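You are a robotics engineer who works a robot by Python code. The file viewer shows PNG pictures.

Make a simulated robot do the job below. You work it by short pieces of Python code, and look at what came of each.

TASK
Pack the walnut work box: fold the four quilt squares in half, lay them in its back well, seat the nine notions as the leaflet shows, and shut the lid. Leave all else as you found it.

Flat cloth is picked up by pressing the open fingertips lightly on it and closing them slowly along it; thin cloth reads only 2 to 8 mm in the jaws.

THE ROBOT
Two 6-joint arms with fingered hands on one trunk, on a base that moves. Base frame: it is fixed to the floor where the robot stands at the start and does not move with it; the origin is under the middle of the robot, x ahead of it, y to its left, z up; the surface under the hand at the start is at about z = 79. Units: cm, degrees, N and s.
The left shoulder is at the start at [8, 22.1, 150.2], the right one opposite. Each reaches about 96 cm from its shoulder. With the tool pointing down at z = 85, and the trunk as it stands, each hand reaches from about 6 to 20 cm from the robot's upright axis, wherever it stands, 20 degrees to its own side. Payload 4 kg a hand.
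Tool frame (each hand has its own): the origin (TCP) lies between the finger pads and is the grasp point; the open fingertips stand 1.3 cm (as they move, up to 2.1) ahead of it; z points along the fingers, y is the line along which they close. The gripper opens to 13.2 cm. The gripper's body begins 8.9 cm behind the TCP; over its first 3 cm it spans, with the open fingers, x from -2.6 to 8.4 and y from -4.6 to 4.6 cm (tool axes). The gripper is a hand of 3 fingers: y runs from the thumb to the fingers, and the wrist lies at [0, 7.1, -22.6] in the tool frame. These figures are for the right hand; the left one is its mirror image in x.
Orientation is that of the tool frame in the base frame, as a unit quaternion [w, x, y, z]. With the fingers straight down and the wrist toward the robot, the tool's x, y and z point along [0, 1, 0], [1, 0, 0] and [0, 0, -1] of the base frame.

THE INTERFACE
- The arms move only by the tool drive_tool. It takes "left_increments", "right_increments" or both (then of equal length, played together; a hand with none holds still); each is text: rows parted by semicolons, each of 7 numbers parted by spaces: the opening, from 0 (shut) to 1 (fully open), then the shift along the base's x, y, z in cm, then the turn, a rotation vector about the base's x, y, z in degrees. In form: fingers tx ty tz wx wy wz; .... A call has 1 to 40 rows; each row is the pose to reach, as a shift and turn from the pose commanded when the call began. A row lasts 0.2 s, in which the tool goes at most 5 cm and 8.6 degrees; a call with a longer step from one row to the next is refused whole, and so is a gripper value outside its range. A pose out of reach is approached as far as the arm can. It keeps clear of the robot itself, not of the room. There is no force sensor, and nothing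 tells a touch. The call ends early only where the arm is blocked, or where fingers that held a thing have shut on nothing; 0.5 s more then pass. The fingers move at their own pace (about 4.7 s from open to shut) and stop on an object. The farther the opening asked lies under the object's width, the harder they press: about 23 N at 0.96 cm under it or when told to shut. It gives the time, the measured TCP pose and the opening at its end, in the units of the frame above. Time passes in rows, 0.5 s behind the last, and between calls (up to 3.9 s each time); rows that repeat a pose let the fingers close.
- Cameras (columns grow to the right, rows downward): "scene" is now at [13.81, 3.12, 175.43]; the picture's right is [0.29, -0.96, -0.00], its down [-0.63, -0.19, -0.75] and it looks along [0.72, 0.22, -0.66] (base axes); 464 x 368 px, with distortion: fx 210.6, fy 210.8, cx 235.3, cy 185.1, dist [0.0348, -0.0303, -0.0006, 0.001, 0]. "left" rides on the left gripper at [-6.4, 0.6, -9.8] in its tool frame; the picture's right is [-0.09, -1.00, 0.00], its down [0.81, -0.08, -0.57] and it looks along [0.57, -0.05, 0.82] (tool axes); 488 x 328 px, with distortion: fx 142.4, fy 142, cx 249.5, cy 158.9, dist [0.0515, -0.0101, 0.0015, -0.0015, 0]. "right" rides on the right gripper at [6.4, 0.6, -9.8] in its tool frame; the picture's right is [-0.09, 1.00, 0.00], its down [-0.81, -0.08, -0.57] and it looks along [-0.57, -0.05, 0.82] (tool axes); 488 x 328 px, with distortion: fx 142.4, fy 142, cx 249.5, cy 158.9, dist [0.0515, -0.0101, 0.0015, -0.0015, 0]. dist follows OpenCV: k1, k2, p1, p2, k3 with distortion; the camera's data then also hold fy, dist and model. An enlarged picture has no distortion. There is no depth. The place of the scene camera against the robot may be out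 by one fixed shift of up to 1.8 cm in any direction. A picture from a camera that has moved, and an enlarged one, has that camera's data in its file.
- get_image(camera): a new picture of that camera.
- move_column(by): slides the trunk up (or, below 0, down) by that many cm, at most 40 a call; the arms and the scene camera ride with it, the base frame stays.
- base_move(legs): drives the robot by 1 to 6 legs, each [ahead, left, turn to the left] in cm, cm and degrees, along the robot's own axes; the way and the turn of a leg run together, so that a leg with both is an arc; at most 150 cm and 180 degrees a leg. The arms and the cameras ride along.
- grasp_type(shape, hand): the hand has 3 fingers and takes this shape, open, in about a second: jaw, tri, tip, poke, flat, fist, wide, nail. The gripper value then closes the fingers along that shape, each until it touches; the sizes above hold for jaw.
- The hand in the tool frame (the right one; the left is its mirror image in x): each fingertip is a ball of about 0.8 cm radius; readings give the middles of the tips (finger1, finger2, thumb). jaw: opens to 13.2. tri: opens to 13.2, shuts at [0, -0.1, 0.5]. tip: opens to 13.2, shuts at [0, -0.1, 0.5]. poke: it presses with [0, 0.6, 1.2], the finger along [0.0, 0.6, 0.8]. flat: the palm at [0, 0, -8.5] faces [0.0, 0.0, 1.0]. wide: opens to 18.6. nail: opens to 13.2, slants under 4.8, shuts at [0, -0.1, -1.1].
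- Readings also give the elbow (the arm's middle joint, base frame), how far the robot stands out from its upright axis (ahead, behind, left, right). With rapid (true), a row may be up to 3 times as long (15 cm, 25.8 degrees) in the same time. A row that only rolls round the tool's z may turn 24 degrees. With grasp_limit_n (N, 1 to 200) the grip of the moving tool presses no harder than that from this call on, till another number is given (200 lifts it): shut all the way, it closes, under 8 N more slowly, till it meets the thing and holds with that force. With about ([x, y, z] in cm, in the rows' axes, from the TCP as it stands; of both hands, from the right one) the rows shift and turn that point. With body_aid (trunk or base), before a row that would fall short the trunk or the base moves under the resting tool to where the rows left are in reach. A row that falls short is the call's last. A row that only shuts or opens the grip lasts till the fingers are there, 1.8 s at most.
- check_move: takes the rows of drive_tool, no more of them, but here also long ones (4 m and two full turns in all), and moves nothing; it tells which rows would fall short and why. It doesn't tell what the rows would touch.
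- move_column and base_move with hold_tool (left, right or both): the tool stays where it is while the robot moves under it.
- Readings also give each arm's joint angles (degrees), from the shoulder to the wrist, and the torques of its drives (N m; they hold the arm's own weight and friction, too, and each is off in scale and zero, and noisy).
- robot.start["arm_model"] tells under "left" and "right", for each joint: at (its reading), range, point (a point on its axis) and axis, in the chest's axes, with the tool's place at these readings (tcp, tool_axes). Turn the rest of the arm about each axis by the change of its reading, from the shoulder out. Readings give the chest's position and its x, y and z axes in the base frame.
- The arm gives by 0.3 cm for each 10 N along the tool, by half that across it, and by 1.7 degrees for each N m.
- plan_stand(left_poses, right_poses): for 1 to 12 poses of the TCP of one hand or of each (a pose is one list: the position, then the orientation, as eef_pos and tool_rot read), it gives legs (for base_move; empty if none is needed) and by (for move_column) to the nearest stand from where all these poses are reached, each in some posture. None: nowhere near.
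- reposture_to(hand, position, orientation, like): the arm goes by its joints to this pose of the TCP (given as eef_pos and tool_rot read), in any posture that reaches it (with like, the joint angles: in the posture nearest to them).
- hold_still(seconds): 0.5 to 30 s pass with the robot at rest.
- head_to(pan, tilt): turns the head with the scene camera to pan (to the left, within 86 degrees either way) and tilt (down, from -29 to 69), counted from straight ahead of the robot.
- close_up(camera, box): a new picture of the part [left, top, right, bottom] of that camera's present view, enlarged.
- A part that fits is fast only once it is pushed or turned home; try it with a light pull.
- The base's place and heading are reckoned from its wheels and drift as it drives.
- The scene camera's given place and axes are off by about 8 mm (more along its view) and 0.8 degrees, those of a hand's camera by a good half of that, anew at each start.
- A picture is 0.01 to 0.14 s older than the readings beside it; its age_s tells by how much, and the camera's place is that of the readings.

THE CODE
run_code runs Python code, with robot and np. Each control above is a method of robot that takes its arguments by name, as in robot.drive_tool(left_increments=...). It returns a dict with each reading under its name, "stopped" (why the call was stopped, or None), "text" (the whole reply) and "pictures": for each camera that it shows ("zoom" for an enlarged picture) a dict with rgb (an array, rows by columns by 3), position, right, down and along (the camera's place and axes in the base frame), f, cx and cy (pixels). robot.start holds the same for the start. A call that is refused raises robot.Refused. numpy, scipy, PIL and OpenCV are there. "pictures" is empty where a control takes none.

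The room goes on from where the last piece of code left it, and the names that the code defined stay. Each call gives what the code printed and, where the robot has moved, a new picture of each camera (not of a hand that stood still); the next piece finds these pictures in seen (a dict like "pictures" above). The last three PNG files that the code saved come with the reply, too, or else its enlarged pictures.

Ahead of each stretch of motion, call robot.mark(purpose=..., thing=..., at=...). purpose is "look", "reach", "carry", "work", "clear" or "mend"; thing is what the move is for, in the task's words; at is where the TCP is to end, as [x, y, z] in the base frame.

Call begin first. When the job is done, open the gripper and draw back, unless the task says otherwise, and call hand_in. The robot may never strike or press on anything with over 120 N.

Request:
begin()

```text
The code runs in /workdir/runs/start0.
clock: 0.0
left_eef_pos: [72.87, 22.17, 98.76]
left_tool_rot: [0.175, 0.685, 0.686, 0.175]
left_width: 13.18
left_shape: jaw
left_fingertips: [[-1.25, 7.35, 0.52], [1.22, 7.38, 0.57], [0.0, -7.54, 0.45]]
left_joint angles: [0.0, 36.5, 0.0, 59.7, 0.0, -107.3, 0.1]
left_joint torques: [1.21, 16.49, 1.49, 6.48, 0.25, 0.04, 0.12]
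left_elbow: [33.4, 22.1, 122.3]
right_eef_pos: [66.83, -14.0, 98.48]
right_tool_rot: [-0.001, 0.707, 0.707, -0.001]
right_width: 13.18
right_shape: jaw
right_fingertips: [[1.19, 7.43, 0.53], [-1.17, 7.44, 0.46], [-0.01, -7.47, 0.4]]
right_joint angles: [-7.0, 57.6, 0.0, 18.4, 5.0, -115.5, 7.5]
right_joint torques: [-0.89, 23.89, -1.13, 5.67, -0.02, -0.43, 0.22]
right_elbow: [41.4, -18.01, 133.3]
trunk travel left (down, up): [-75.4, 8.6]
robot x, y, heading: [0.14, -0.16, -0.1]
stands out: [81.0, 29.0, 29.0, 30.0]
chest position: [0.59, 0.04, 150.17]
chest axes: [[1.0, 0.0, -0.0039], [0.0, 1.0, -0.0003], [0.0039, 0.0003, 1.0]]
head pan, tilt: [16.9, 41.1]
at 0 s; pictures: scene, right, left
```

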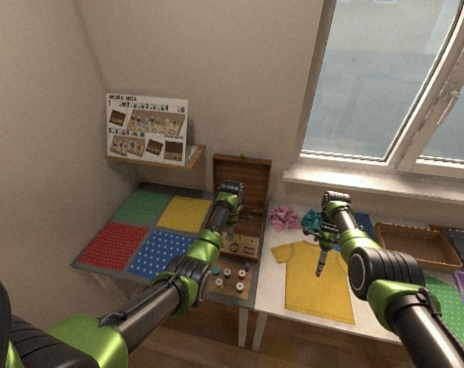

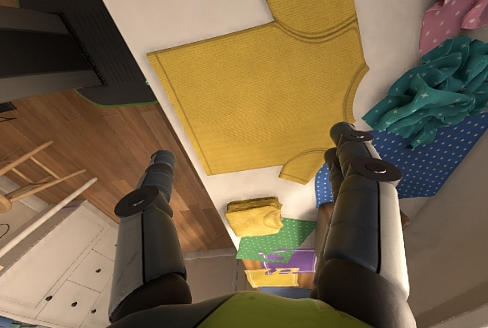

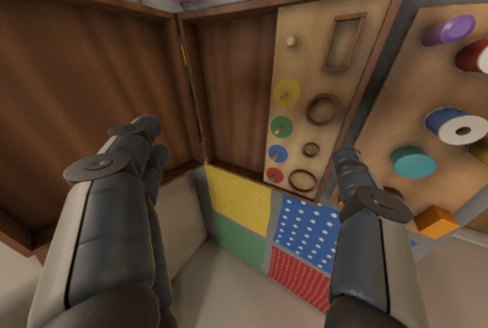

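```python
import numpy as np, json
from PIL import Image
print(robot.start.keys())
for k,v in robot.start.items():
    if k not in ('pictures','text'): print(k, v)
p=robot.start['pictures']['scene']
print({k:v for k,v in p.items() if k!='rgb'})
r=robot.close_up(camera='scene', box=[100,85,200,170])
print(r['text'])
z=r['pictures']['zoom']; print(z['rgb'].shape, {k:v for k,v in z.items() if k!='rgb'})
```

```text
dict_keys(['stopped', 'text', 'clock', 'left_eef_pos', 'left_tool_rot', 'left_width', 'left_shape', 'left_fingertips', 'left_joint angles', 'left_joint torques', 'left_elbow', 'right_eef_pos', 'right_tool_rot', 'right_width', 'right_shape', 'right_fingertips', 'right_joint angles', 'right_joint torques', 'right_elbow', 'trunk travel left (down, up)', 'robot x, y, heading', 'stands out', 'chest position', 'chest axes', 'head pan, tilt', 'pictures', 'arm_model'])
stopped None
clock 0.0
left_eef_pos [72.87, 22.17, 98.76]
left_tool_rot [0.175, 0.685, 0.686, 0.175]
left_width 13.18
left_shape jaw
left_fingertips [[-1.25, 7.35, 0.52], [1.22, 7.38, 0.57], [0.0, -7.54, 0.45]]
left_joint angles [0.0, 36.5, 0.0, 59.7, 0.0, -107.3, 0.1]
left_joint torques [1.21, 16.49, 1.49, 6.48, 0.25, 0.04, 0.12]
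left_elbow [33.4, 22.1, 122.3]
right_eef_pos [66.83, -14.0, 98.48]
right_tool_rot [-0.001, 0.707, 0.707, -0.001]
right_width 13.18
right_shape jaw
right_fingertips [[1.19, 7.43, 0.53], [-1.17, 7.44, 0.46], [-0.01, -7.47, 0.4]]
right_joint angles [-7.0, 57.6, 0.0, 18.4, 5.0, -115.5, 7.5]
right_joint torques [-0.89, 23.89, -1.13, 5.67, -0.02, -0.43, 0.22]
right_elbow [41.4, -18.01, 133.3]
trunk travel left (down, up) [-75.4, 8.6]
robot x, y, heading [0.14, -0.16, -0.1]
stands out [81.0, 29.0, 29.0, 30.0]
chest position [0.59, 0.04, 150.17]
chest axes [[1.0, 0.0, -0.0039], [0.0, 1.0, -0.0003], [0.0039, 0.0003, 1.0]]
head pan, tilt [16.9, 41.1]
arm_model {'left': {'at': [0.05, 36.53, 0.0, 59.67, 0.01, -107.34, 0.06], 'range': [[-107.0, 107.0], [-66.0, 124.0], [0.0, 0.0], [2.0, 147.0], [-164.0, 164.0], [-115.0, 115.0], [-172.0, 172.0]], 'point': [[7.37, 22.04, 10.41], [7.41, 22.05, 0.05], [14.14, 22.05, -8.96], [32.89, 22.07, -27.72], [44.19, 22.08, -30.27], [67.3, 22.1, -27.67], [65.98, 22.1, -34.54]], 'axis': [[-0.0039, -0.0003, 1.0], [0.0008, -1.0, -0.0002], [0.0, 0.0, 0.0], [0.0008, -1.0, -0.0002], [-0.9937, -0.0008, -0.1119], [0.0008, -1.0, 0.0], [0.1893, 0.0001, 0.9819]], 'slides': [False, False, False, False, False, False, False], 'tcp': [72.09, 22.12, -50.82], 'tool_axes': [[-0.0018, 1.0, 0.0002], [0.8738, 0.0015, 0.4862], [0.4862, 0.001, -0.8738]]}, 'right': {'at': [-7.0, 57.61, 0.0, 18.35, 5.01, -115.53, 7.51], 'range': [[-107.0, 107.0], [-66.0, 124.0], [0.0, 0.0], [2.0, 147.0], [-164.0, 164.0], [-115.0, 115.0], [-172.0, 172.0]], 'point': [[7.37, -22.12, 10.4], [7.41, -22.12, 0.04], [16.86, -20.96, -5.95], [40.92, -18.01, -16.71], [50.57, -16.82, -23.01], [72.99, -14.07, -28.56], [68.52, -14.06, -33.95]], 'axis': [[0.0039, 0.0003, -1.0], [0.122, -0.9925, 0.0002], [0.0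, 0.0, 0.0], [0.122, -0.9925, 0.0002], [0.9638, 0.1184, -0.2387], [0.1008, -0.9913, -0.0845], [-0.638, 0.0008, -0.77]], 'slides': [False, False, False, False, False, False, False], 'tcp': [66.06, -14.05, -51.17], 'tool_axes': [[-0.0001, 1.0, 0.0011], [1.0, 0.0001, 0.0062], [0.0062, 0.0011, -1.0]]}}
{'position': array([ 13.81,   3.12, 175.43]), 'right': array([ 2.910e-01, -9.567e-01, -9.000e-04]), 'down': array([-0.6318, -0.1914, -0.7511]), 'along': array([ 0.7184,  0.2191, -0.6602]), 'f': 210.6, 'cx': 235.3, 'cy': 185.1, 'fy': 210.8, 'dist': array([ 0.0348, -0.0303, -0.0006,  0.001 ,  0.    ]), 'model': 'radial', 'age_s': 0.038}
4.43 times; it has an f, cx and cy of its own
(374, 464, 3) {'position': array([ 13.81,   3.12, 175.43]), 'right': array([ 2.910e-01, -9.567e-01, -9.000e-04]), 'down': array([-0.6318, -0.1914, -0.7511]), 'along': array([ 0.7184,  0.2191, -0.6602]), 'f': 933.0, 'cx': 607.2, 'cy': 439.6, 'age_s': 0.038}
at 0 s; pictures: 002_zoom.png
```

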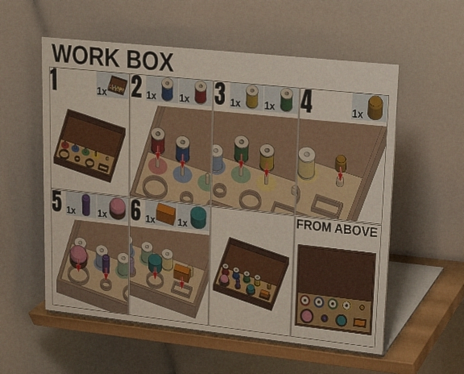

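```python
def zoom(cam, box, name=None, scale=2):
    r=robot.close_up(camera=cam, box=box)
    z=r['pictures']['zoom']
    if name:
        im=Image.fromarray(z['rgb']); im=im.resize((int(im.width*scale),int(im.height*scale)),Image.LANCZOS); im.save(name)
    return z
zoom('scene',[108,98,150,135],'a.png')
zoom('scene',[145,100,190,140],'b.png')
zoom('scene',[108,122,190,168],'c.png',2.5)
```

```text
at 0 s; pictures: a.png, b.png, c.png
```

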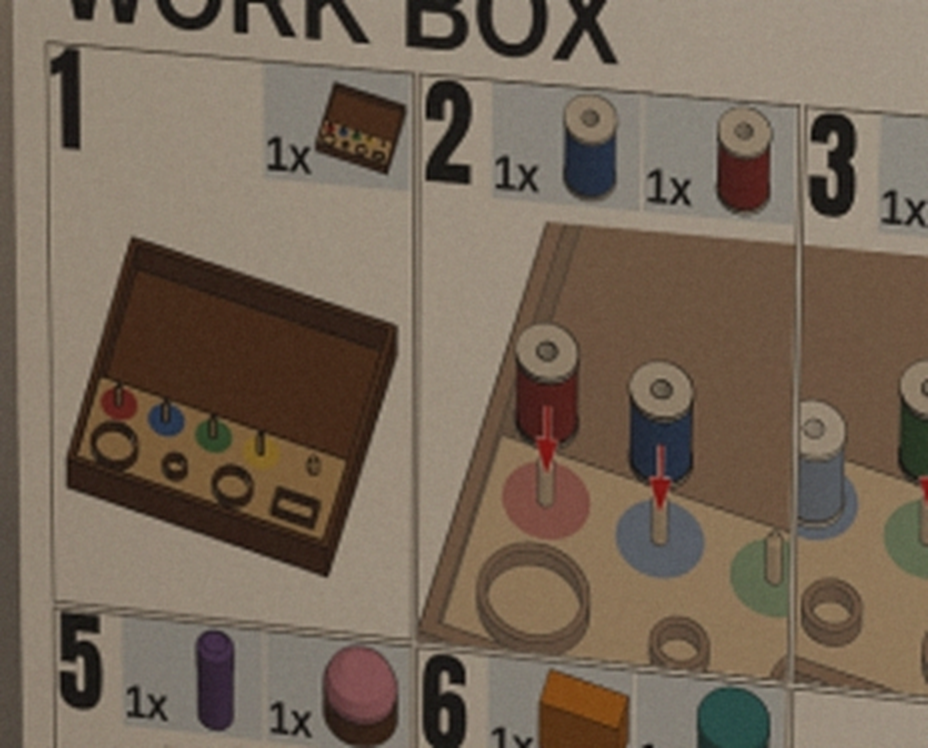

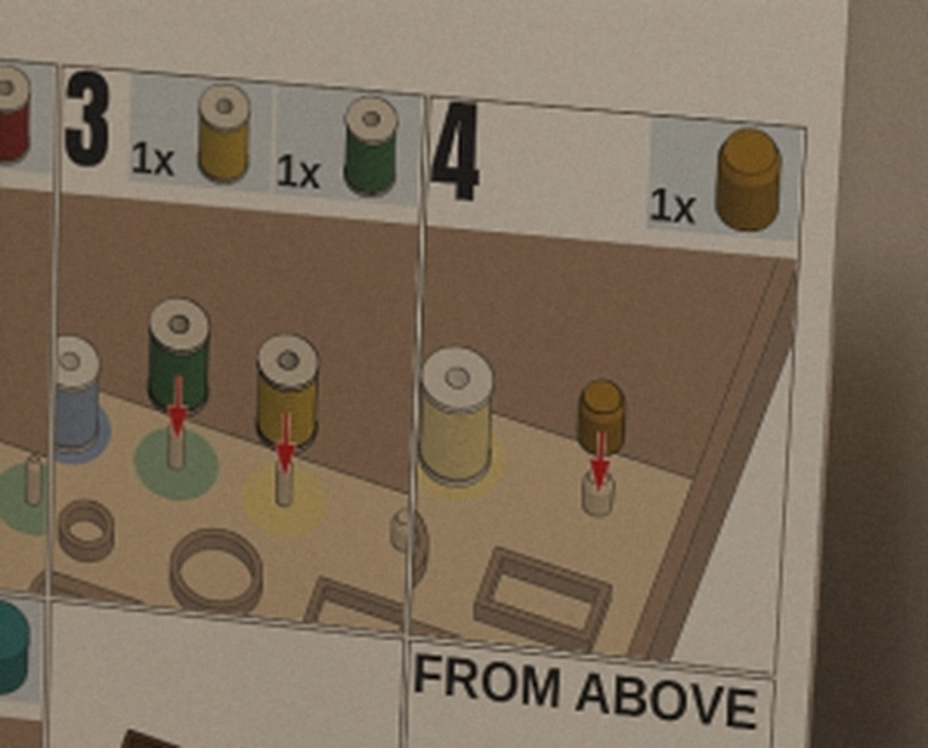

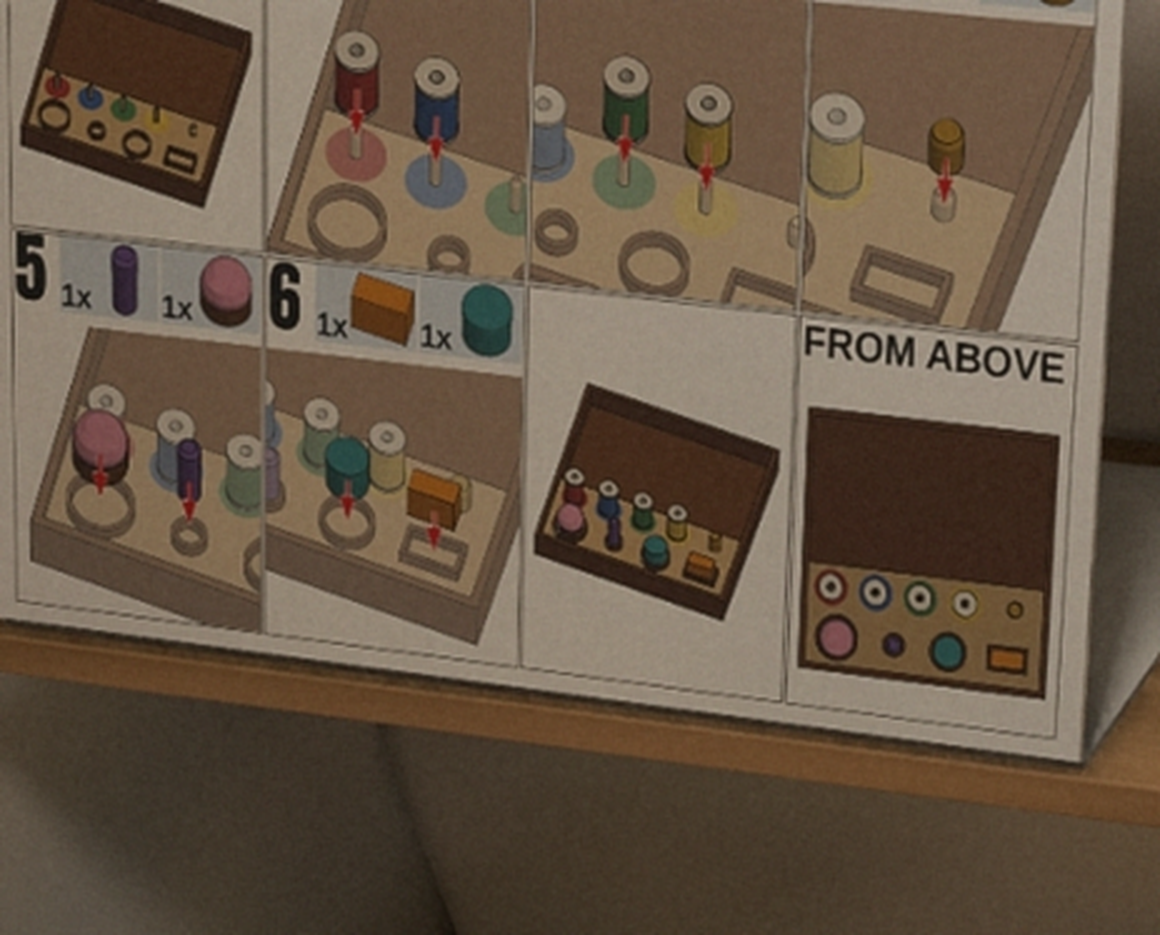

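```python
zoom('scene',[190,240,270,310],'a.png')
zoom('scene',[195,145,290,270],'b.png')
zoom('scene',[60,170,230,300],'c.png',2)
```

```text
at 0 s; pictures: a.png, b.png, c.png
```

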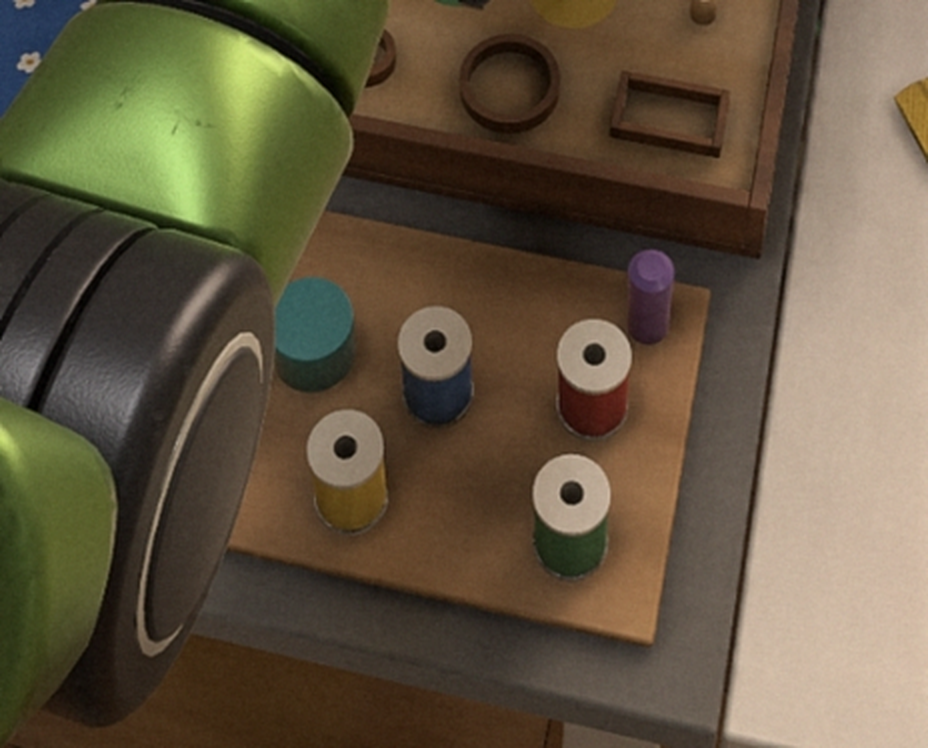

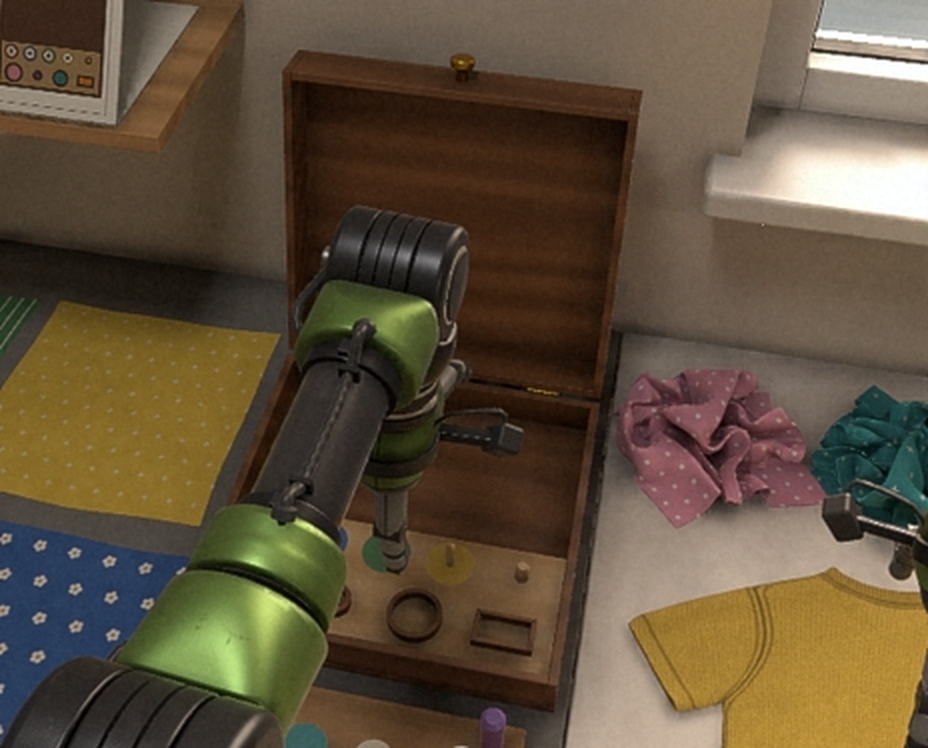

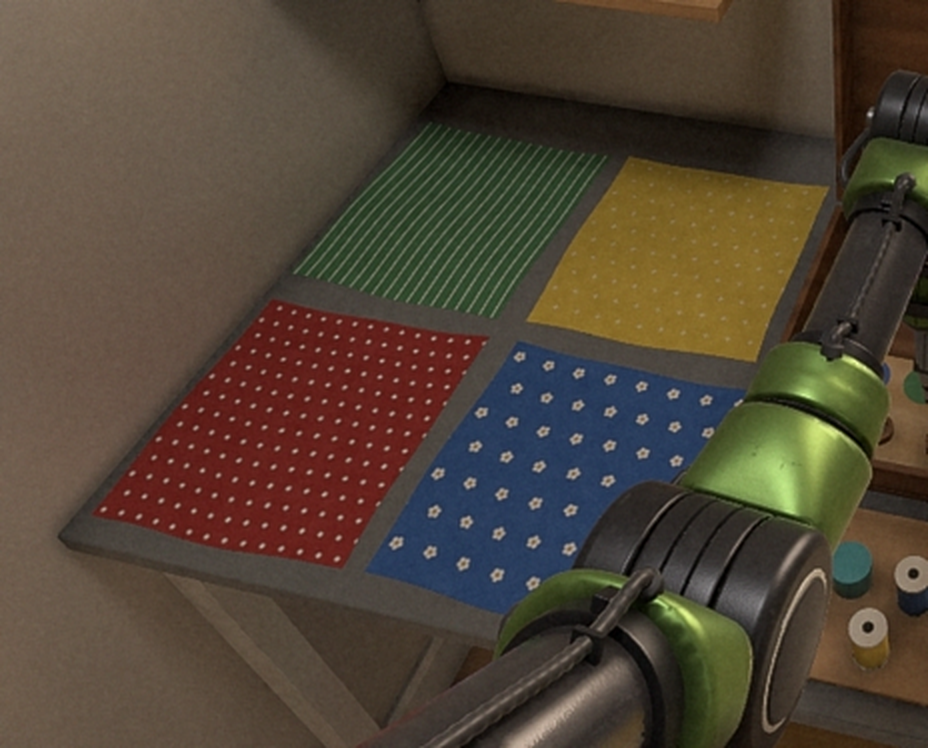

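```python
import cv2
from scipy.spatial.transform import Rotation as R
def ray(p,u,v):
    fy=p.get('fy',p['f'])
    if p.get('dist') is not None:
        K=np.array([[p['f'],0,p['cx']],[0,fy,p['cy']],[0,0,1.]])
        x,y=cv2.undistortPointsIter(np.array([[[u,v]]],float),K,np.array(p['dist'],float),None,None,(3,50,1e-9))[0,0]
    else:
        x=(u-p['cx'])/p['f']; y=(v-p['cy'])/fy
    d=np.array(p['along'])+x*np.array(p['right'])+y*np.array(p['down'])
    return d/np.linalg.norm(d)
def hit(p,u,v,z):
    d=ray(p,u,v); o=np.array(p['position']); return o+d*(z-o[2])/d[2]
def proj(p,P):
    P=np.atleast_2d(np.array(P,float))-np.array(p['position'])
    c=np.stack([P@np.array(p['right']),P@np.array(p['down']),P@np.array(p['along'])],1)
    x=c[:,0]/c[:,2]; y=c[:,1]/c[:,2]
    if p.get('dist') is not None:
        k1,k2,p1,p2,k3=p['dist']; r2=x*x+y*y; s=1+k1*r2+k2*r2*r2+k3*r2**3
        x,y=x*s+2*p1*x*y+p2*(r2+2*x*x), y*s+p1*(r2+2*y*y)+2*p2*x*y
    return np.stack([p['cx']+p['f']*x,p['cy']+p.get('fy',p['f'])*y],1)
def ortho(p,xr,yr,z,ppc=10):
    # top view: up=+x, left=+y
    xs=np.arange(xr[1],xr[0],-1/ppc); ys=np.arange(yr[1],yr[0],-1/ppc)
    X,Y=np.meshgrid(xs,ys,indexing='ij')
    P=np.stack([X.ravel(),Y.ravel(),np.full(X.size,z)],1)
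    uv=proj(p,P).astype(np.float32)
    beh=((P-np.array(p['position']))@np.array(p['along']))<0.1
    uv[beh]=-10
    return cv2.remap(p['rgb'],uv[:,0].reshape(X.shape),uv[:,1].reshape(X.shape),cv2.INTER_CUBIC)
def grid(img,xr,yr,ppc,step=5):
    img=img.copy()
    ov=img.copy()
    for x in np.arange(np.ceil(xr[0]/step)*step,xr[1],step):
        r=int(round((xr[1]-x)*ppc)); cv2.line(ov,(0,r),(img.shape[1],r),(255,255,255),1); cv2.putText(img,f'{x:g}',(2,r-2),0,0.4,(0,255,255),1);cv2.putText(ov,f'{x:g}',(2,r-2),0,0.4,(0,255,255),1)
    for y in np.arange(np.ceil(yr[0]/step)*step,yr[1],step):
        c=int(round((yr[1]-y)*ppc)); cv2.line(ov,(c,0),(c,img.shape[0]),(255,255,255),1); cv2.putText(img,f'{y:g}',(c+2,10),0,0.4,(0,255,255),1);cv2.putText(ov,f'{y:g}',(c+2,10),0,0.4,(0,255,255),1)
    return cv2.addWeighted(img,0.75,ov,0.25,0)
def save(img,name): Image.fromarray(img).save(name)
def gam(img,g=0.75): return (255*(img/255.)**g).astype(np.uint8)
z1=zoom('scene',[60,140,290,320])
xr=(30,115); yr=(-10,110)
save(grid(gam(ortho(z1,xr,yr,79,9)),xr,yr,9),'a.png')
L=robot.start['pictures']['left']
save(grid(gam(ortho(L,xr,yr,79,9)),xr,yr,9),'b.png')
print({k:v for k,v in L.items() if k!='rgb'})
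```

```text
{'position': array([ 68.7 ,  15.76, 107.56]), 'right': array([-0.8738, -0.0955, -0.4769]), 'down': array([-0.3441,  0.8144,  0.4674]), 'along': array([ 0.3438,  0.5724, -0.7444]), 'f': 142.4, 'cx': 249.5, 'cy': 158.9, 'fy': 142.0, 'dist': array([ 0.0515, -0.0101,  0.0015, -0.0015,  0.    ]), 'model': 'radial', 'age_s': 0.045}
at 0 s; pictures: a.png, b.png
```

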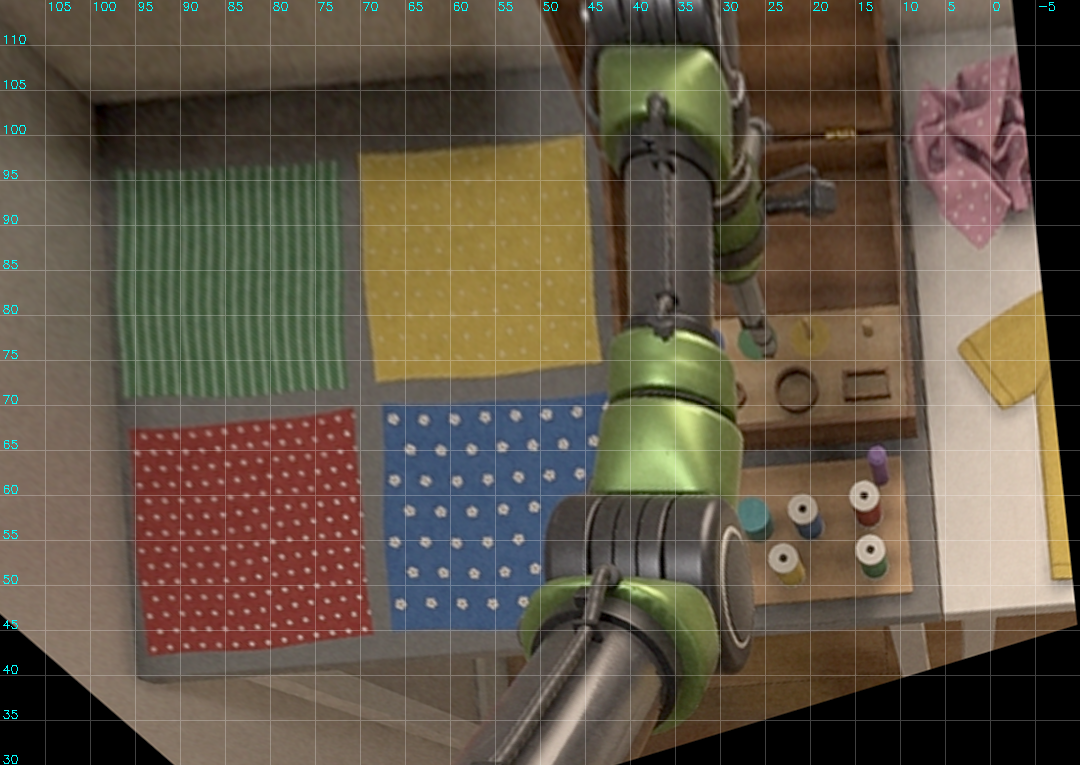

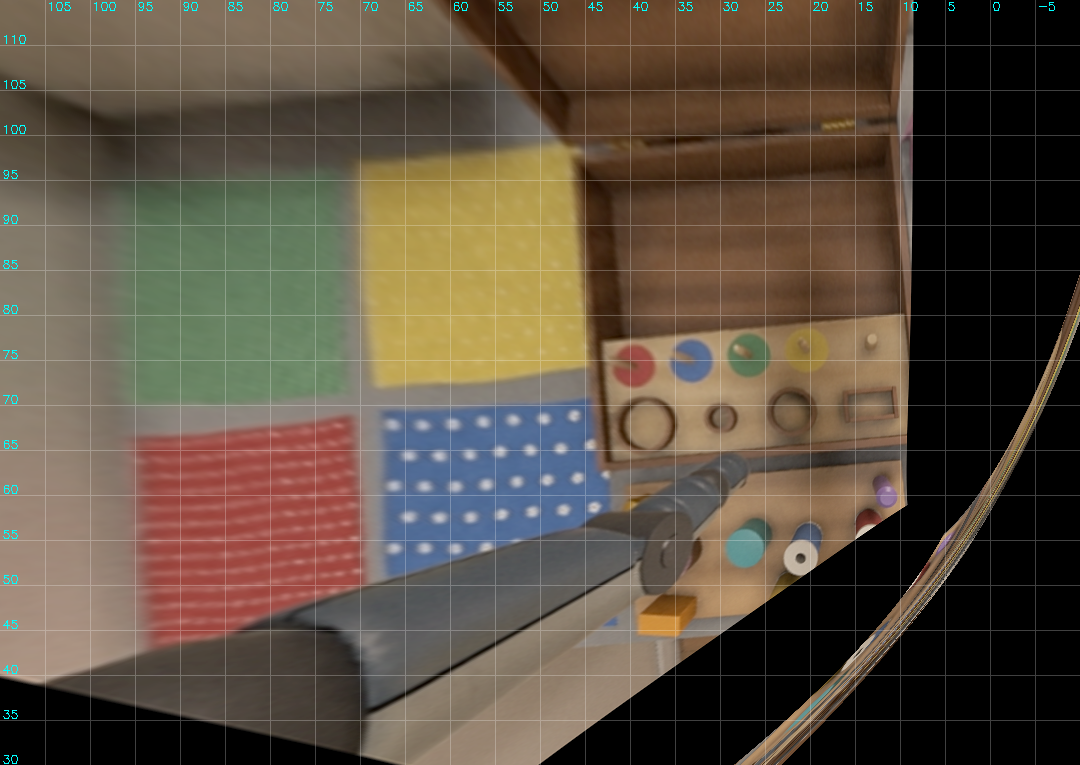

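```python
z=zoom('scene',[60,60,240,220]); save(gam(cv2.resize(z['rgb'],None,fx=2,fy=2,interpolation=cv2.INTER_CUBIC),0.6),'a.png'); zs=z
z=zoom('scene',[290,180,400,290],'b.png'); 
z=zoom('left',[0,0,488,328]); save(gam(cv2.resize(z['rgb'],None,fx=2,fy=2,interpolation=cv2.INTER_CUBIC),0.7),'c.png')
```

```text
at 0 s; pictures: a.png, b.png, c.png
```

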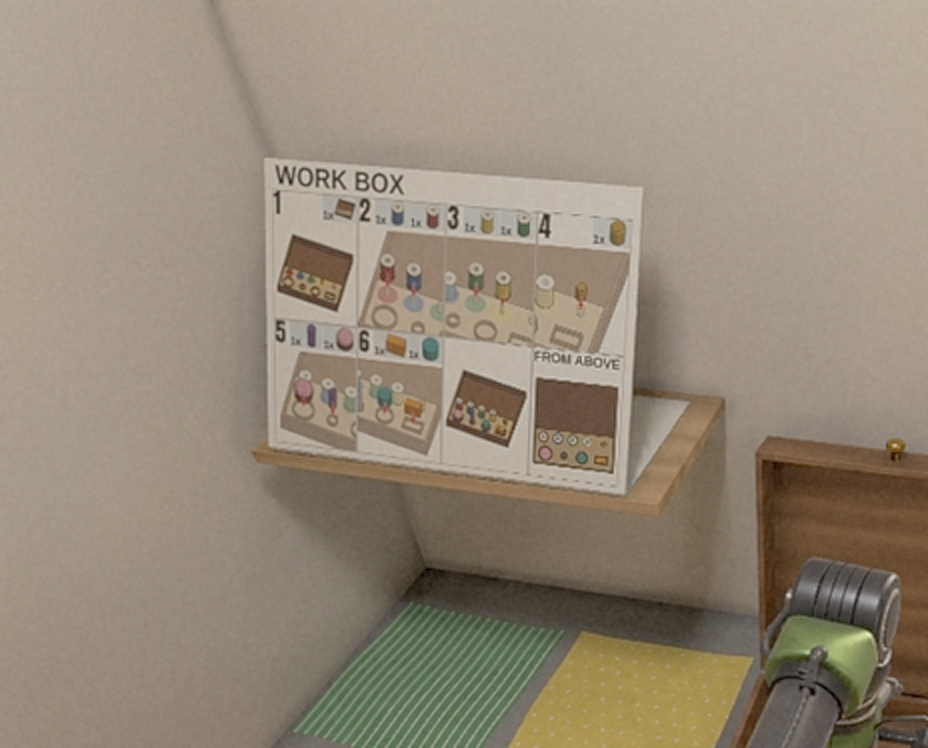

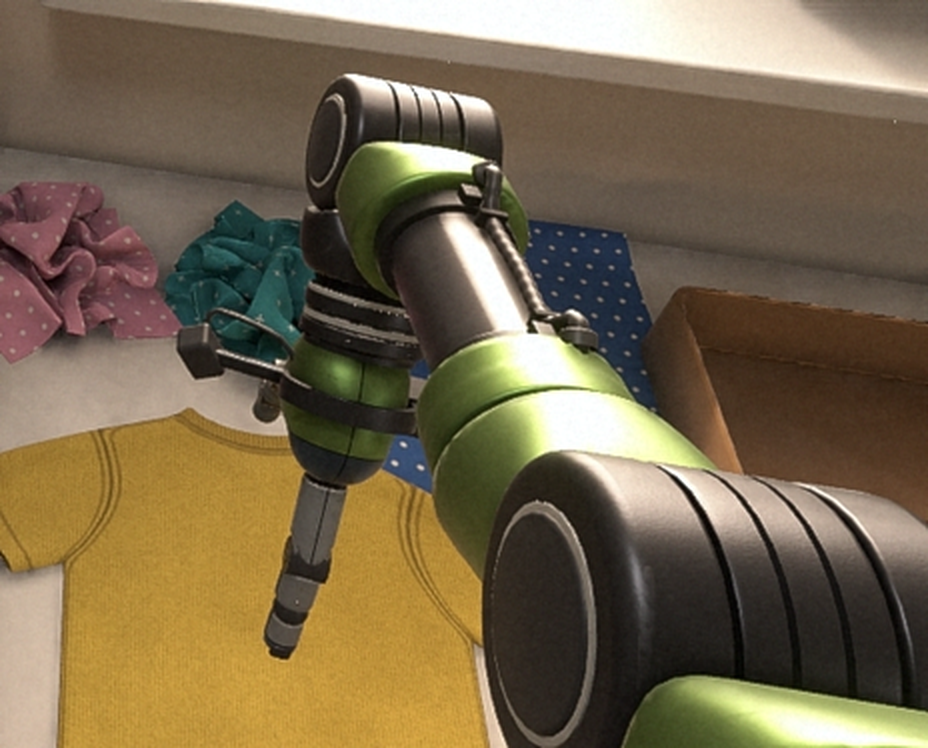

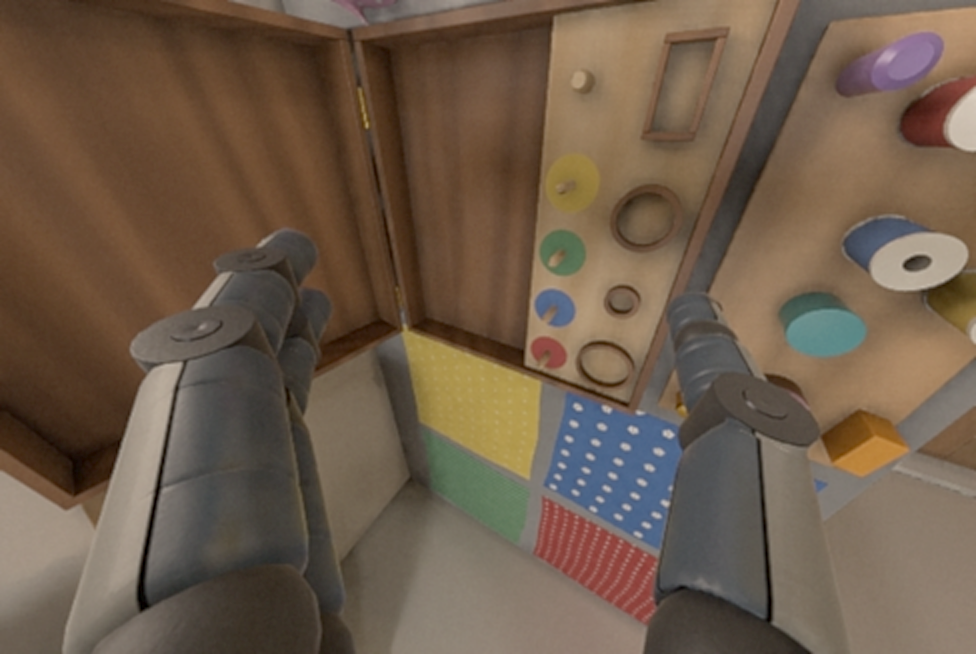

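```python
def hitplane(p,u,v,P0,n):
    d=ray(p,u,v); o=np.array(p['position']); n=np.array(n,float); return o+d*((np.array(P0)-o)@n)/(d@n)
np.set_printoptions(precision=2,suppress=True,linewidth=160)
C=hit(zs,427/2,568/2,79); C2=hit(zs,757/2,617/2,79); print('corner',C,C2)
th=np.radians(4.7); ex=np.array([np.cos(th),np.sin(th),0]); ey=np.array([-np.sin(th),np.cos(th),0])
B=hitplane(zs,724/2,398/2,C,ex); print('shelf back right',B)
print('shelf front right',hit(zs,661/2,505/2,B[2]),'front left',hit(zs,252/2,451/2,B[2]))
print('under', hitplane(zs,660/2,514/2,hit(zs,661/2,505/2,B[2]),ex))
print('wall line', hitplane(zs,210/2,0,C,ex))
# arm model
AM=robot.start['arm_model']
def fk(side,q):
    m=AM[side]; Rm=np.eye(3); t=np.zeros(3); pts=[]
    for i in range(7):
        a=np.array(m['axis'][i]); p=np.array(m['point'][i])
        pts.append(Rm@p+t)
        if np.linalg.norm(a)<0.5: continue
        a=a/np.linalg.norm(a)
        Ri=R.from_rotvec(a*np.radians(q[i]-m['at'][i])).as_matrix()
        t=t+Rm@(p-Ri@p); Rm=Rm@Ri
    return Rm@np.array(m['tcp'])+t, Rm@np.array(m['tool_axes']).T, np.array(pts)
from scipy.optimize import least_squares
idx=[0,1,3,4,5,6]
def ik(side,pos,Rm,chest,yaw=0,q0=None):
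    Rc=R.from_euler('z',yaw,degrees=True).as_matrix()
    pc=Rc.T@(np.array(pos)-np.array(chest)); Rt=Rc.T@Rm
    m=AM[side]; q=np.array(m['at'] if q0 is None else q0,float)
    lo=np.array([m['range'][i][0] for i in idx]); hi=np.array([m['range'][i][1] for i in idx])
    def f(x):
        qq=q.copy(); qq[idx]=x; p,Rr,_=fk(side,qq)
        return np.r_[p-pc, 30*R.from_matrix(Rt.T@Rr).as_rotvec()]
    s=least_squares(f,np.clip(q[idx],lo+.1,hi-.1),bounds=(lo,hi),xtol=1e-6,ftol=1e-6)
    qq=q.copy(); qq[idx]=s.x
    pts=fk(side,qq)[2]@Rc.T+np.array(chest)
    return qq,np.linalg.norm(s.fun),pts
R0=np.array([[0,1,0],[1,0,0],[0,0,-1.]]).T
def ori(yaw=0,tilt=0,roll=0):
    # tilt>0: fingers point away from the robot; yaw about z; roll about heading (x): >0 fingers point to the left
    return (R.from_euler('z',yaw,degrees=True)*R.from_euler('x',roll,degrees=True)*R.from_euler('y',-tilt,degrees=True)).as_matrix()@R0
print(ori(0,29))
for ch in (150,140,130):
  for x in (30,40,50,60,70):
    for tl in (0,20):
        q,e,pts=ik('left',[x,12,80],ori(0,tl),[0.6,0,ch]); print(ch,x,tl,q,round(e,2),pts[3])
```

```text
corner [103.13  99.08  79.  ] [107.5   47.51  79.  ]
shelf back right [107.25  48.88 114.55]
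shelf front right [ 85.77  46.77 114.55] front left [ 81.74  94.32 114.55]
under [ 85.74  47.05 113.34]
wall line [103.14  98.95 154.01]
[[ 0.    0.87  0.48]
 [ 1.    0.    0.  ]
 [ 0.    0.48 -0.87]]
150 30 0 [ -19.67   -9.96    0.     88.44   13.88 -115.     21.61] 1.0 [  5.57  22.98 112.45]
150 30 20 [-25.88 -20.91   0.   100.13   8.76 -97.47  25.62] 0.0 [ -0.7   26.35 113.63]
150 40 0 [ -14.69    5.62    0.     71.44   10.46 -115.     16.02] 0.95 [ 15.36  20.16 113.13]
150 40 20 [ -18.12   -7.16    0.     88.55    6.29 -100.63   18.24] 0.0 [  7.3   22.33 112.37]
150 50 0 [ -11.63   24.48    0.     45.78    7.96 -109.73   11.63] 0.0 [ 26.74  18.22 117.57]
150 50 20 [-13.87   8.09   0.    71.35   4.82 -99.1   13.81] 0.0 [ 16.93  19.88 113.5 ]
150 60 0 [ -9.73  45.1    0.    12.16   6.28 -93.14   8.02] 3.53 [ 36.92  17.11 126.38]
150 60 20 [-11.21  27.86   0.    42.16   3.86 -89.9   10.53] 0.0 [ 28.61  17.99 118.75]
150 70 0 [ -8.38  48.55   0.    12.13   5.4  -89.76   6.89] 9.98 [ 38.39  17.59 128.19]
150 70 20 [ -9.39  46.19   0.    12.12   3.39 -74.16   7.86] 4.45 [ 37.39  17.2  126.95]
140 30 0 [ -23.44  -19.4     0.    108.61   16.19 -115.     28.67] 7.3 [  0.01  25.58 103.39]
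140 30 20 [ -25.83  -23.27    0.    118.67    9.46 -113.46   28.22] 0.0 [ -2.04  26.99 104.06]
140 40 0 [ -16.57   -3.11    0.     91.35   12.13 -115.     20.76] 8.47 [  9.84  21.55 102.41]
140 40 20 [ -18.29   -9.72    0.    106.87    6.84 -115.     20.3 ] 0.86 [  5.7   22.86 102.44]
140 50 0 [ -12.14   26.51    0.     51.      8.91 -115.     14.05] 6.59 [ 27.82  17.81 108.27]
140 50 20 [ -13.93    5.43    0.     90.81    5.26 -115.     15.43] 0.61 [ 15.27  20.29 103.11]
140 60 0 [  -9.69   41.75    0.     33.51    6.9  -115.     10.36] 0.15 [ 35.51  17.37 114.71]
140 60 20 [ -11.2    21.9     0.     69.02    4.13 -110.74   11.99] 0.0 [ 25.31  18.65 106.74]
140 70 0 [  -8.33   55.26    0.     12.13    5.51 -100.76    7.69] 5.66 [ 40.71  17.27 121.93]
140 70 20 [ -9.4   47.63   0.    24.33   3.25 -91.94   8.94] 0.0 [ 37.95  17.11 117.7 ]
130 30 0 [ -28.14  -28.02    0.    127.5    18.57 -115.     36.82] 12.66 [-4.43 28.78 95.12]
130 30 20 [ -28.62  -29.34    0.    134.33    9.76 -115.     32.46] 4.87 [-5.08 29.27 95.45]
130 40 0 [ -18.69  -12.12    0.    111.86   13.98 -115.     25.95] 14.79 [ 4.22 23.38 92.58]
130 40 20 [ -19.63  -15.53    0.    122.12    6.93 -115.     22.68] 6.8 [ 2.14 24.2  92.88]
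130 50 0 [ -11.61   60.34    0.      2.      7.99 -115.     11.6 ] 11.57 [ 41.83  15.11 114.93]
130 50 20 [ -14.64    0.84    0.    105.25    5.38 -115.     17.15] 7.13 [12.36 20.95 92.63]
130 60 0 [  -9.67   64.34    0.      2.      6.61 -111.54    9.58] 4.64 [ 43.    16.09 117.37]
130 60 20 [ -11.54   20.49    0.     81.27    4.36 -115.     13.44] 5.33 [24.49 18.71 96.32]
130 70 0 [  -8.3    62.42    0.     12.12    5.8  -111.66    8.61] 2.29 [ 42.69  16.99 116.19]
130 70 20 [  -9.39   40.61    0.     54.49    3.58 -115.     10.35] 0.1 [ 35.04  17.59 104.16]
at 0 s; pictures: none, as the robot has not moved
```

```python
def show(cam,box,name,g=0.7,s=2):
    z=zoom(cam,box); save(gam(cv2.resize(z['rgb'],None,fx=s,fy=s,interpolation=cv2.INTER_CUBIC),g),name); return z
zu=show('scene',[50,220,300,368],'a.png',0.55)
zr=show('right',[0,0,244,200],'b.png',0.55)
Rp=robot.start['pictures']['right']
for zz in (10,20,30):
    print(zz,[hit(Rp,u,v,zz) for u,v in [(155,101),(110,106),(90,100),(74,88),(120,50),(100,10)]])
```

```text
10 [array([  4.67, -25.48,  10.  ]), array([-25.  , -26.39,  10.  ]), array([-34.63, -22.02,  10.  ]), array([-38.84, -14.88,  10.  ]), array([-0.95,  0.51, 10.  ]), array([-0.86, 15.32, 10.  ])]
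20 [array([ 11.05, -23.67,  20.  ]), array([-15.6 , -24.48,  20.  ]), array([-24.25, -20.55,  20.  ]), array([-28.03, -14.15,  20.  ]), array([ 6.01, -0.32, 20.  ]), array([ 6.09, 12.98, 20.  ])]
30 [array([ 17.44, -21.85,  30.  ]), array([ -6.19, -22.57,  30.  ]), array([-13.86, -19.09,  30.  ]), array([-17.22, -13.41,  30.  ]), array([12.96, -1.15, 30.  ]), array([13.03, 10.65, 30.  ])]
at 0 s; pictures: a.png, b.png
```

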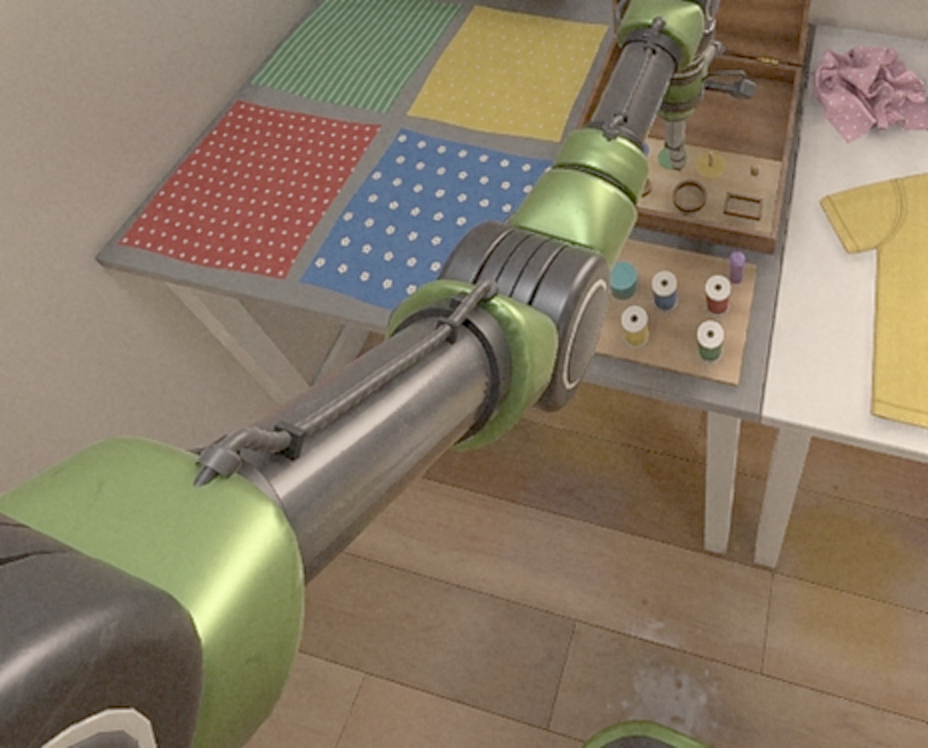

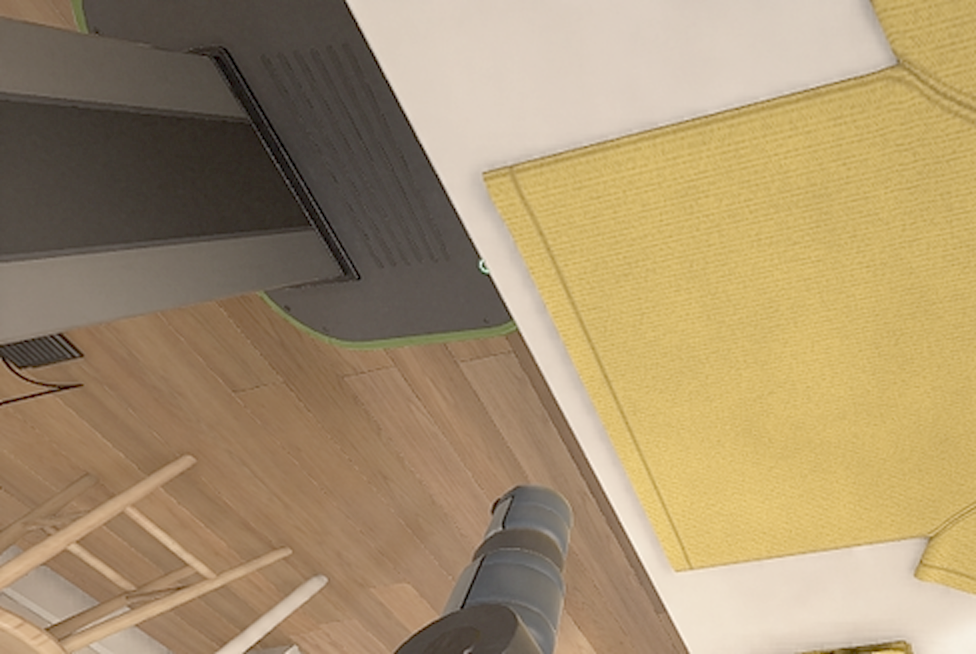

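```python
def T(P): P=np.array(P,float); return np.array([P@ex,P@ey,P[2]])
def W(u,v,z): return u*ex+v*ey+np.array([0,0,z])
print('leg R',T(hit(zu,716/2,552/2,0)),'leg other',T(hit(zu,766/2,568/2,0)),'leg L',T(hit(zu,300/2,410/2,0)))
print('base front',hit(zu,640/2,722/2,20))
def mintilt(side,x,y,dz):
    for tl in range(-10,61,2):
        q,e,pts=ik(side,[x,y,150-dz],ori(0,tl),[0.6,0,150],q0=[0,20,0,60,0,-100,0])
        if e<0.05 and q[3]>22: return tl
    return 99
for dz in (45,50,55,60,65,70,75,79):
    print(dz,[ (x,mintilt('left',x,10,dz)) for x in (30,35,40,45,50,55,60,65,70,75)])
```

```text
leg R [49.51  5.53  0.  ] leg other [49.11 -3.88  0.  ] leg L [54.8  95.29  0.  ]
base front [22.41 13.98 20.  ]
45 [(30, 42), (35, 44), (40, 46), (45, 46), (50, 46), (55, 44), (60, 44), (65, 40), (70, 34), (75, 18)]
50 [(30, 34), (35, 36), (40, 38), (45, 38), (50, 38), (55, 38), (60, 36), (65, 32), (70, 10), (75, 22)]
55 [(30, 26), (35, 28), (40, 30), (45, 32), (50, 30), (55, 30), (60, 26), (65, 4), (70, 14), (75, 28)]
60 [(30, 20), (35, 22), (40, 22), (45, 22), (50, 22), (55, 20), (60, -2), (65, 10), (70, 22), (75, 36)]
65 [(30, 12), (35, 14), (40, 14), (45, 14), (50, 10), (55, -4), (60, 6), (65, 18), (70, 30), (75, 50)]
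70 [(30, 2), (35, 4), (40, 4), (45, -2), (50, -6), (55, 4), (60, 14), (65, 28), (70, 46), (75, 99)]
75 [(30, -10), (35, -10), (40, -10), (45, -6), (50, 4), (55, 14), (60, 28), (65, 48), (70, 99), (75, 99)]
79 [(30, -10), (35, -10), (40, -6), (45, 4), (50, 14), (55, 26), (60, 99), (65, 99), (70, 99), (75, 99)]
at 0 s; pictures: none, as the robot has not moved
```

```python
YAW=4.7
def feas(side,P,Rm,u0,v0,ch,yaw=YAW):
    c=W(u0,v0,ch)+0.5*ex
    q,e,pts=ik(side,P,Rm,c,yaw,q0=[0,20,0,60,0,-100,0])
    return e<0.05,q,pts
def score(poses,u0,v0,ch):
    m=99
    for side,P,Rm in poses:
        ok,q,pts=feas(side,P,Rm,u0,v0,ch)
        if not ok: return -1
        m=min(m,q[3]-15,115-abs(q[5]))
    return m
def pair(u,vc,z,tl,h=10): return [('left',W(u,vc+h,z),ori(YAW,tl)),('right',W(u,vc-h,z),ori(YAW,tl))]
sets={'blue':pair(62.5,49.5,80,0)+pair(62.5,49.5,95,28),
      'well':pair(95,19,95,32)+pair(84,19,82,32),
      'yellow':pair(91,49.5,80,0)+pair(80,49.5,95,30)}
for nm,ps in sets.items():
    print(nm)
    for v0 in ((36,49) if nm!='well' else (25,36)):
      for u0 in (16,20,24,28,32):
        print(v0,u0,[(ch,round(score(ps,u0,v0,ch))) for ch in (132,136,140,144,148,152,156)])
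```

```text
blue
36 16 [(132, -1), (136, -1), (140, -1), (144, -1), (148, -1), (152, 0), (156, -1)]
36 20 [(132, -1), (136, -1), (140, -1), (144, -1), (148, -1), (152, 1), (156, -1)]
36 24 [(132, -1), (136, -1), (140, -1), (144, -1), (148, -1), (152, -1), (156, 7)]
36 28 [(132, -1), (136, -1), (140, -1), (144, -1), (148, -1), (152, -1), (156, 6)]
36 32 [(132, -1), (136, -1), (140, -1), (144, -1), (148, -1), (152, -1), (156, 6)]
49 16 [(132, -1), (136, -1), (140, -1), (144, -1), (148, -1), (152, 1), (156, 8)]
49 20 [(132, -1), (136, -1), (140, -1), (144, -1), (148, -1), (152, 1), (156, 8)]
49 24 [(132, -1), (136, -1), (140, -1), (144, -1), (148, -1), (152, 2), (156, 9)]
49 28 [(132, -1), (136, -1), (140, -1), (144, -1), (148, -1), (152, 1), (156, 9)]
49 32 [(132, -1), (136, -1), (140, -1), (144, -1), (148, -1), (152, 1), (156, 9)]
well
25 16 [(132, 0), (136, 6), (140, 12), (144, -1), (148, -1), (152, -1), (156, -1)]
25 20 [(132, -1), (136, -1), (140, 4), (144, 11), (148, 18), (152, -1), (156, -1)]
25 24 [(132, -1), (136, -1), (140, -1), (144, 5), (148, 11), (152, 18), (156, 15)]
25 28 [(132, -1), (136, -1), (140, -1), (144, 1), (148, 7), (152, 14), (156, 21)]
25 32 [(132, -1), (136, -1), (140, -1), (144, -1), (148, 4), (152, 10), (156, 17)]
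36 16 [(132, -1), (136, -1), (140, -1), (144, -1), (148, -1), (152, -1), (156, -1)]
36 20 [(132, -1), (136, -1), (140, 4), (144, -1), (148, -1), (152, -1), (156, -1)]
36 24 [(132, -1), (136, -1), (140, -1), (144, 5), (148, 11), (152, -1), (156, -1)]
36 28 [(132, -1), (136, -1), (140, -1), (144, 0), (148, 7), (152, 13), (156, -1)]
36 32 [(132, -1), (136, -1), (140, -1), (144, -1), (148, 4), (152, 10), (156, 17)]
yellow
36 16 [(132, -1), (136, -1), (140, -1), (144, -1), (148, -1), (152, -1), (156, -1)]
36 20 [(132, -1), (136, -1), (140, -1), (144, -1), (148, -1), (152, -1), (156, -1)]
36 24 [(132, -1), (136, -1), (140, -1), (144, -1), (148, -1), (152, -1), (156, -1)]
36 28 [(132, -1), (136, -1), (140, -1), (144, -1), (148, -1), (152, -1), (156, -1)]
36 32 [(132, -1), (136, -1), (140, -1), (144, -1), (148, -1), (152, -1), (156, -1)]
49 16 [(132, -1), (136, -1), (140, -1), (144, -1), (148, -1), (152, -1), (156, -1)]
49 20 [(132, -1), (136, -1), (140, -1), (144, -1), (148, -1), (152, -1), (156, -1)]
49 24 [(132, -1), (136, -1), (140, -1), (144, -1), (148, -1), (152, -1), (156, -1)]
49 28 [(132, -1), (136, -1), (140, -1), (144, -1), (148, -1), (152, -1), (156, -1)]
49 32 [(132, -1), (136, -1), (140, -1), (144, -1), (148, -1), (152, -1), (156, -1)]
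at 0 s; pictures: none, as the robot has not moved
```

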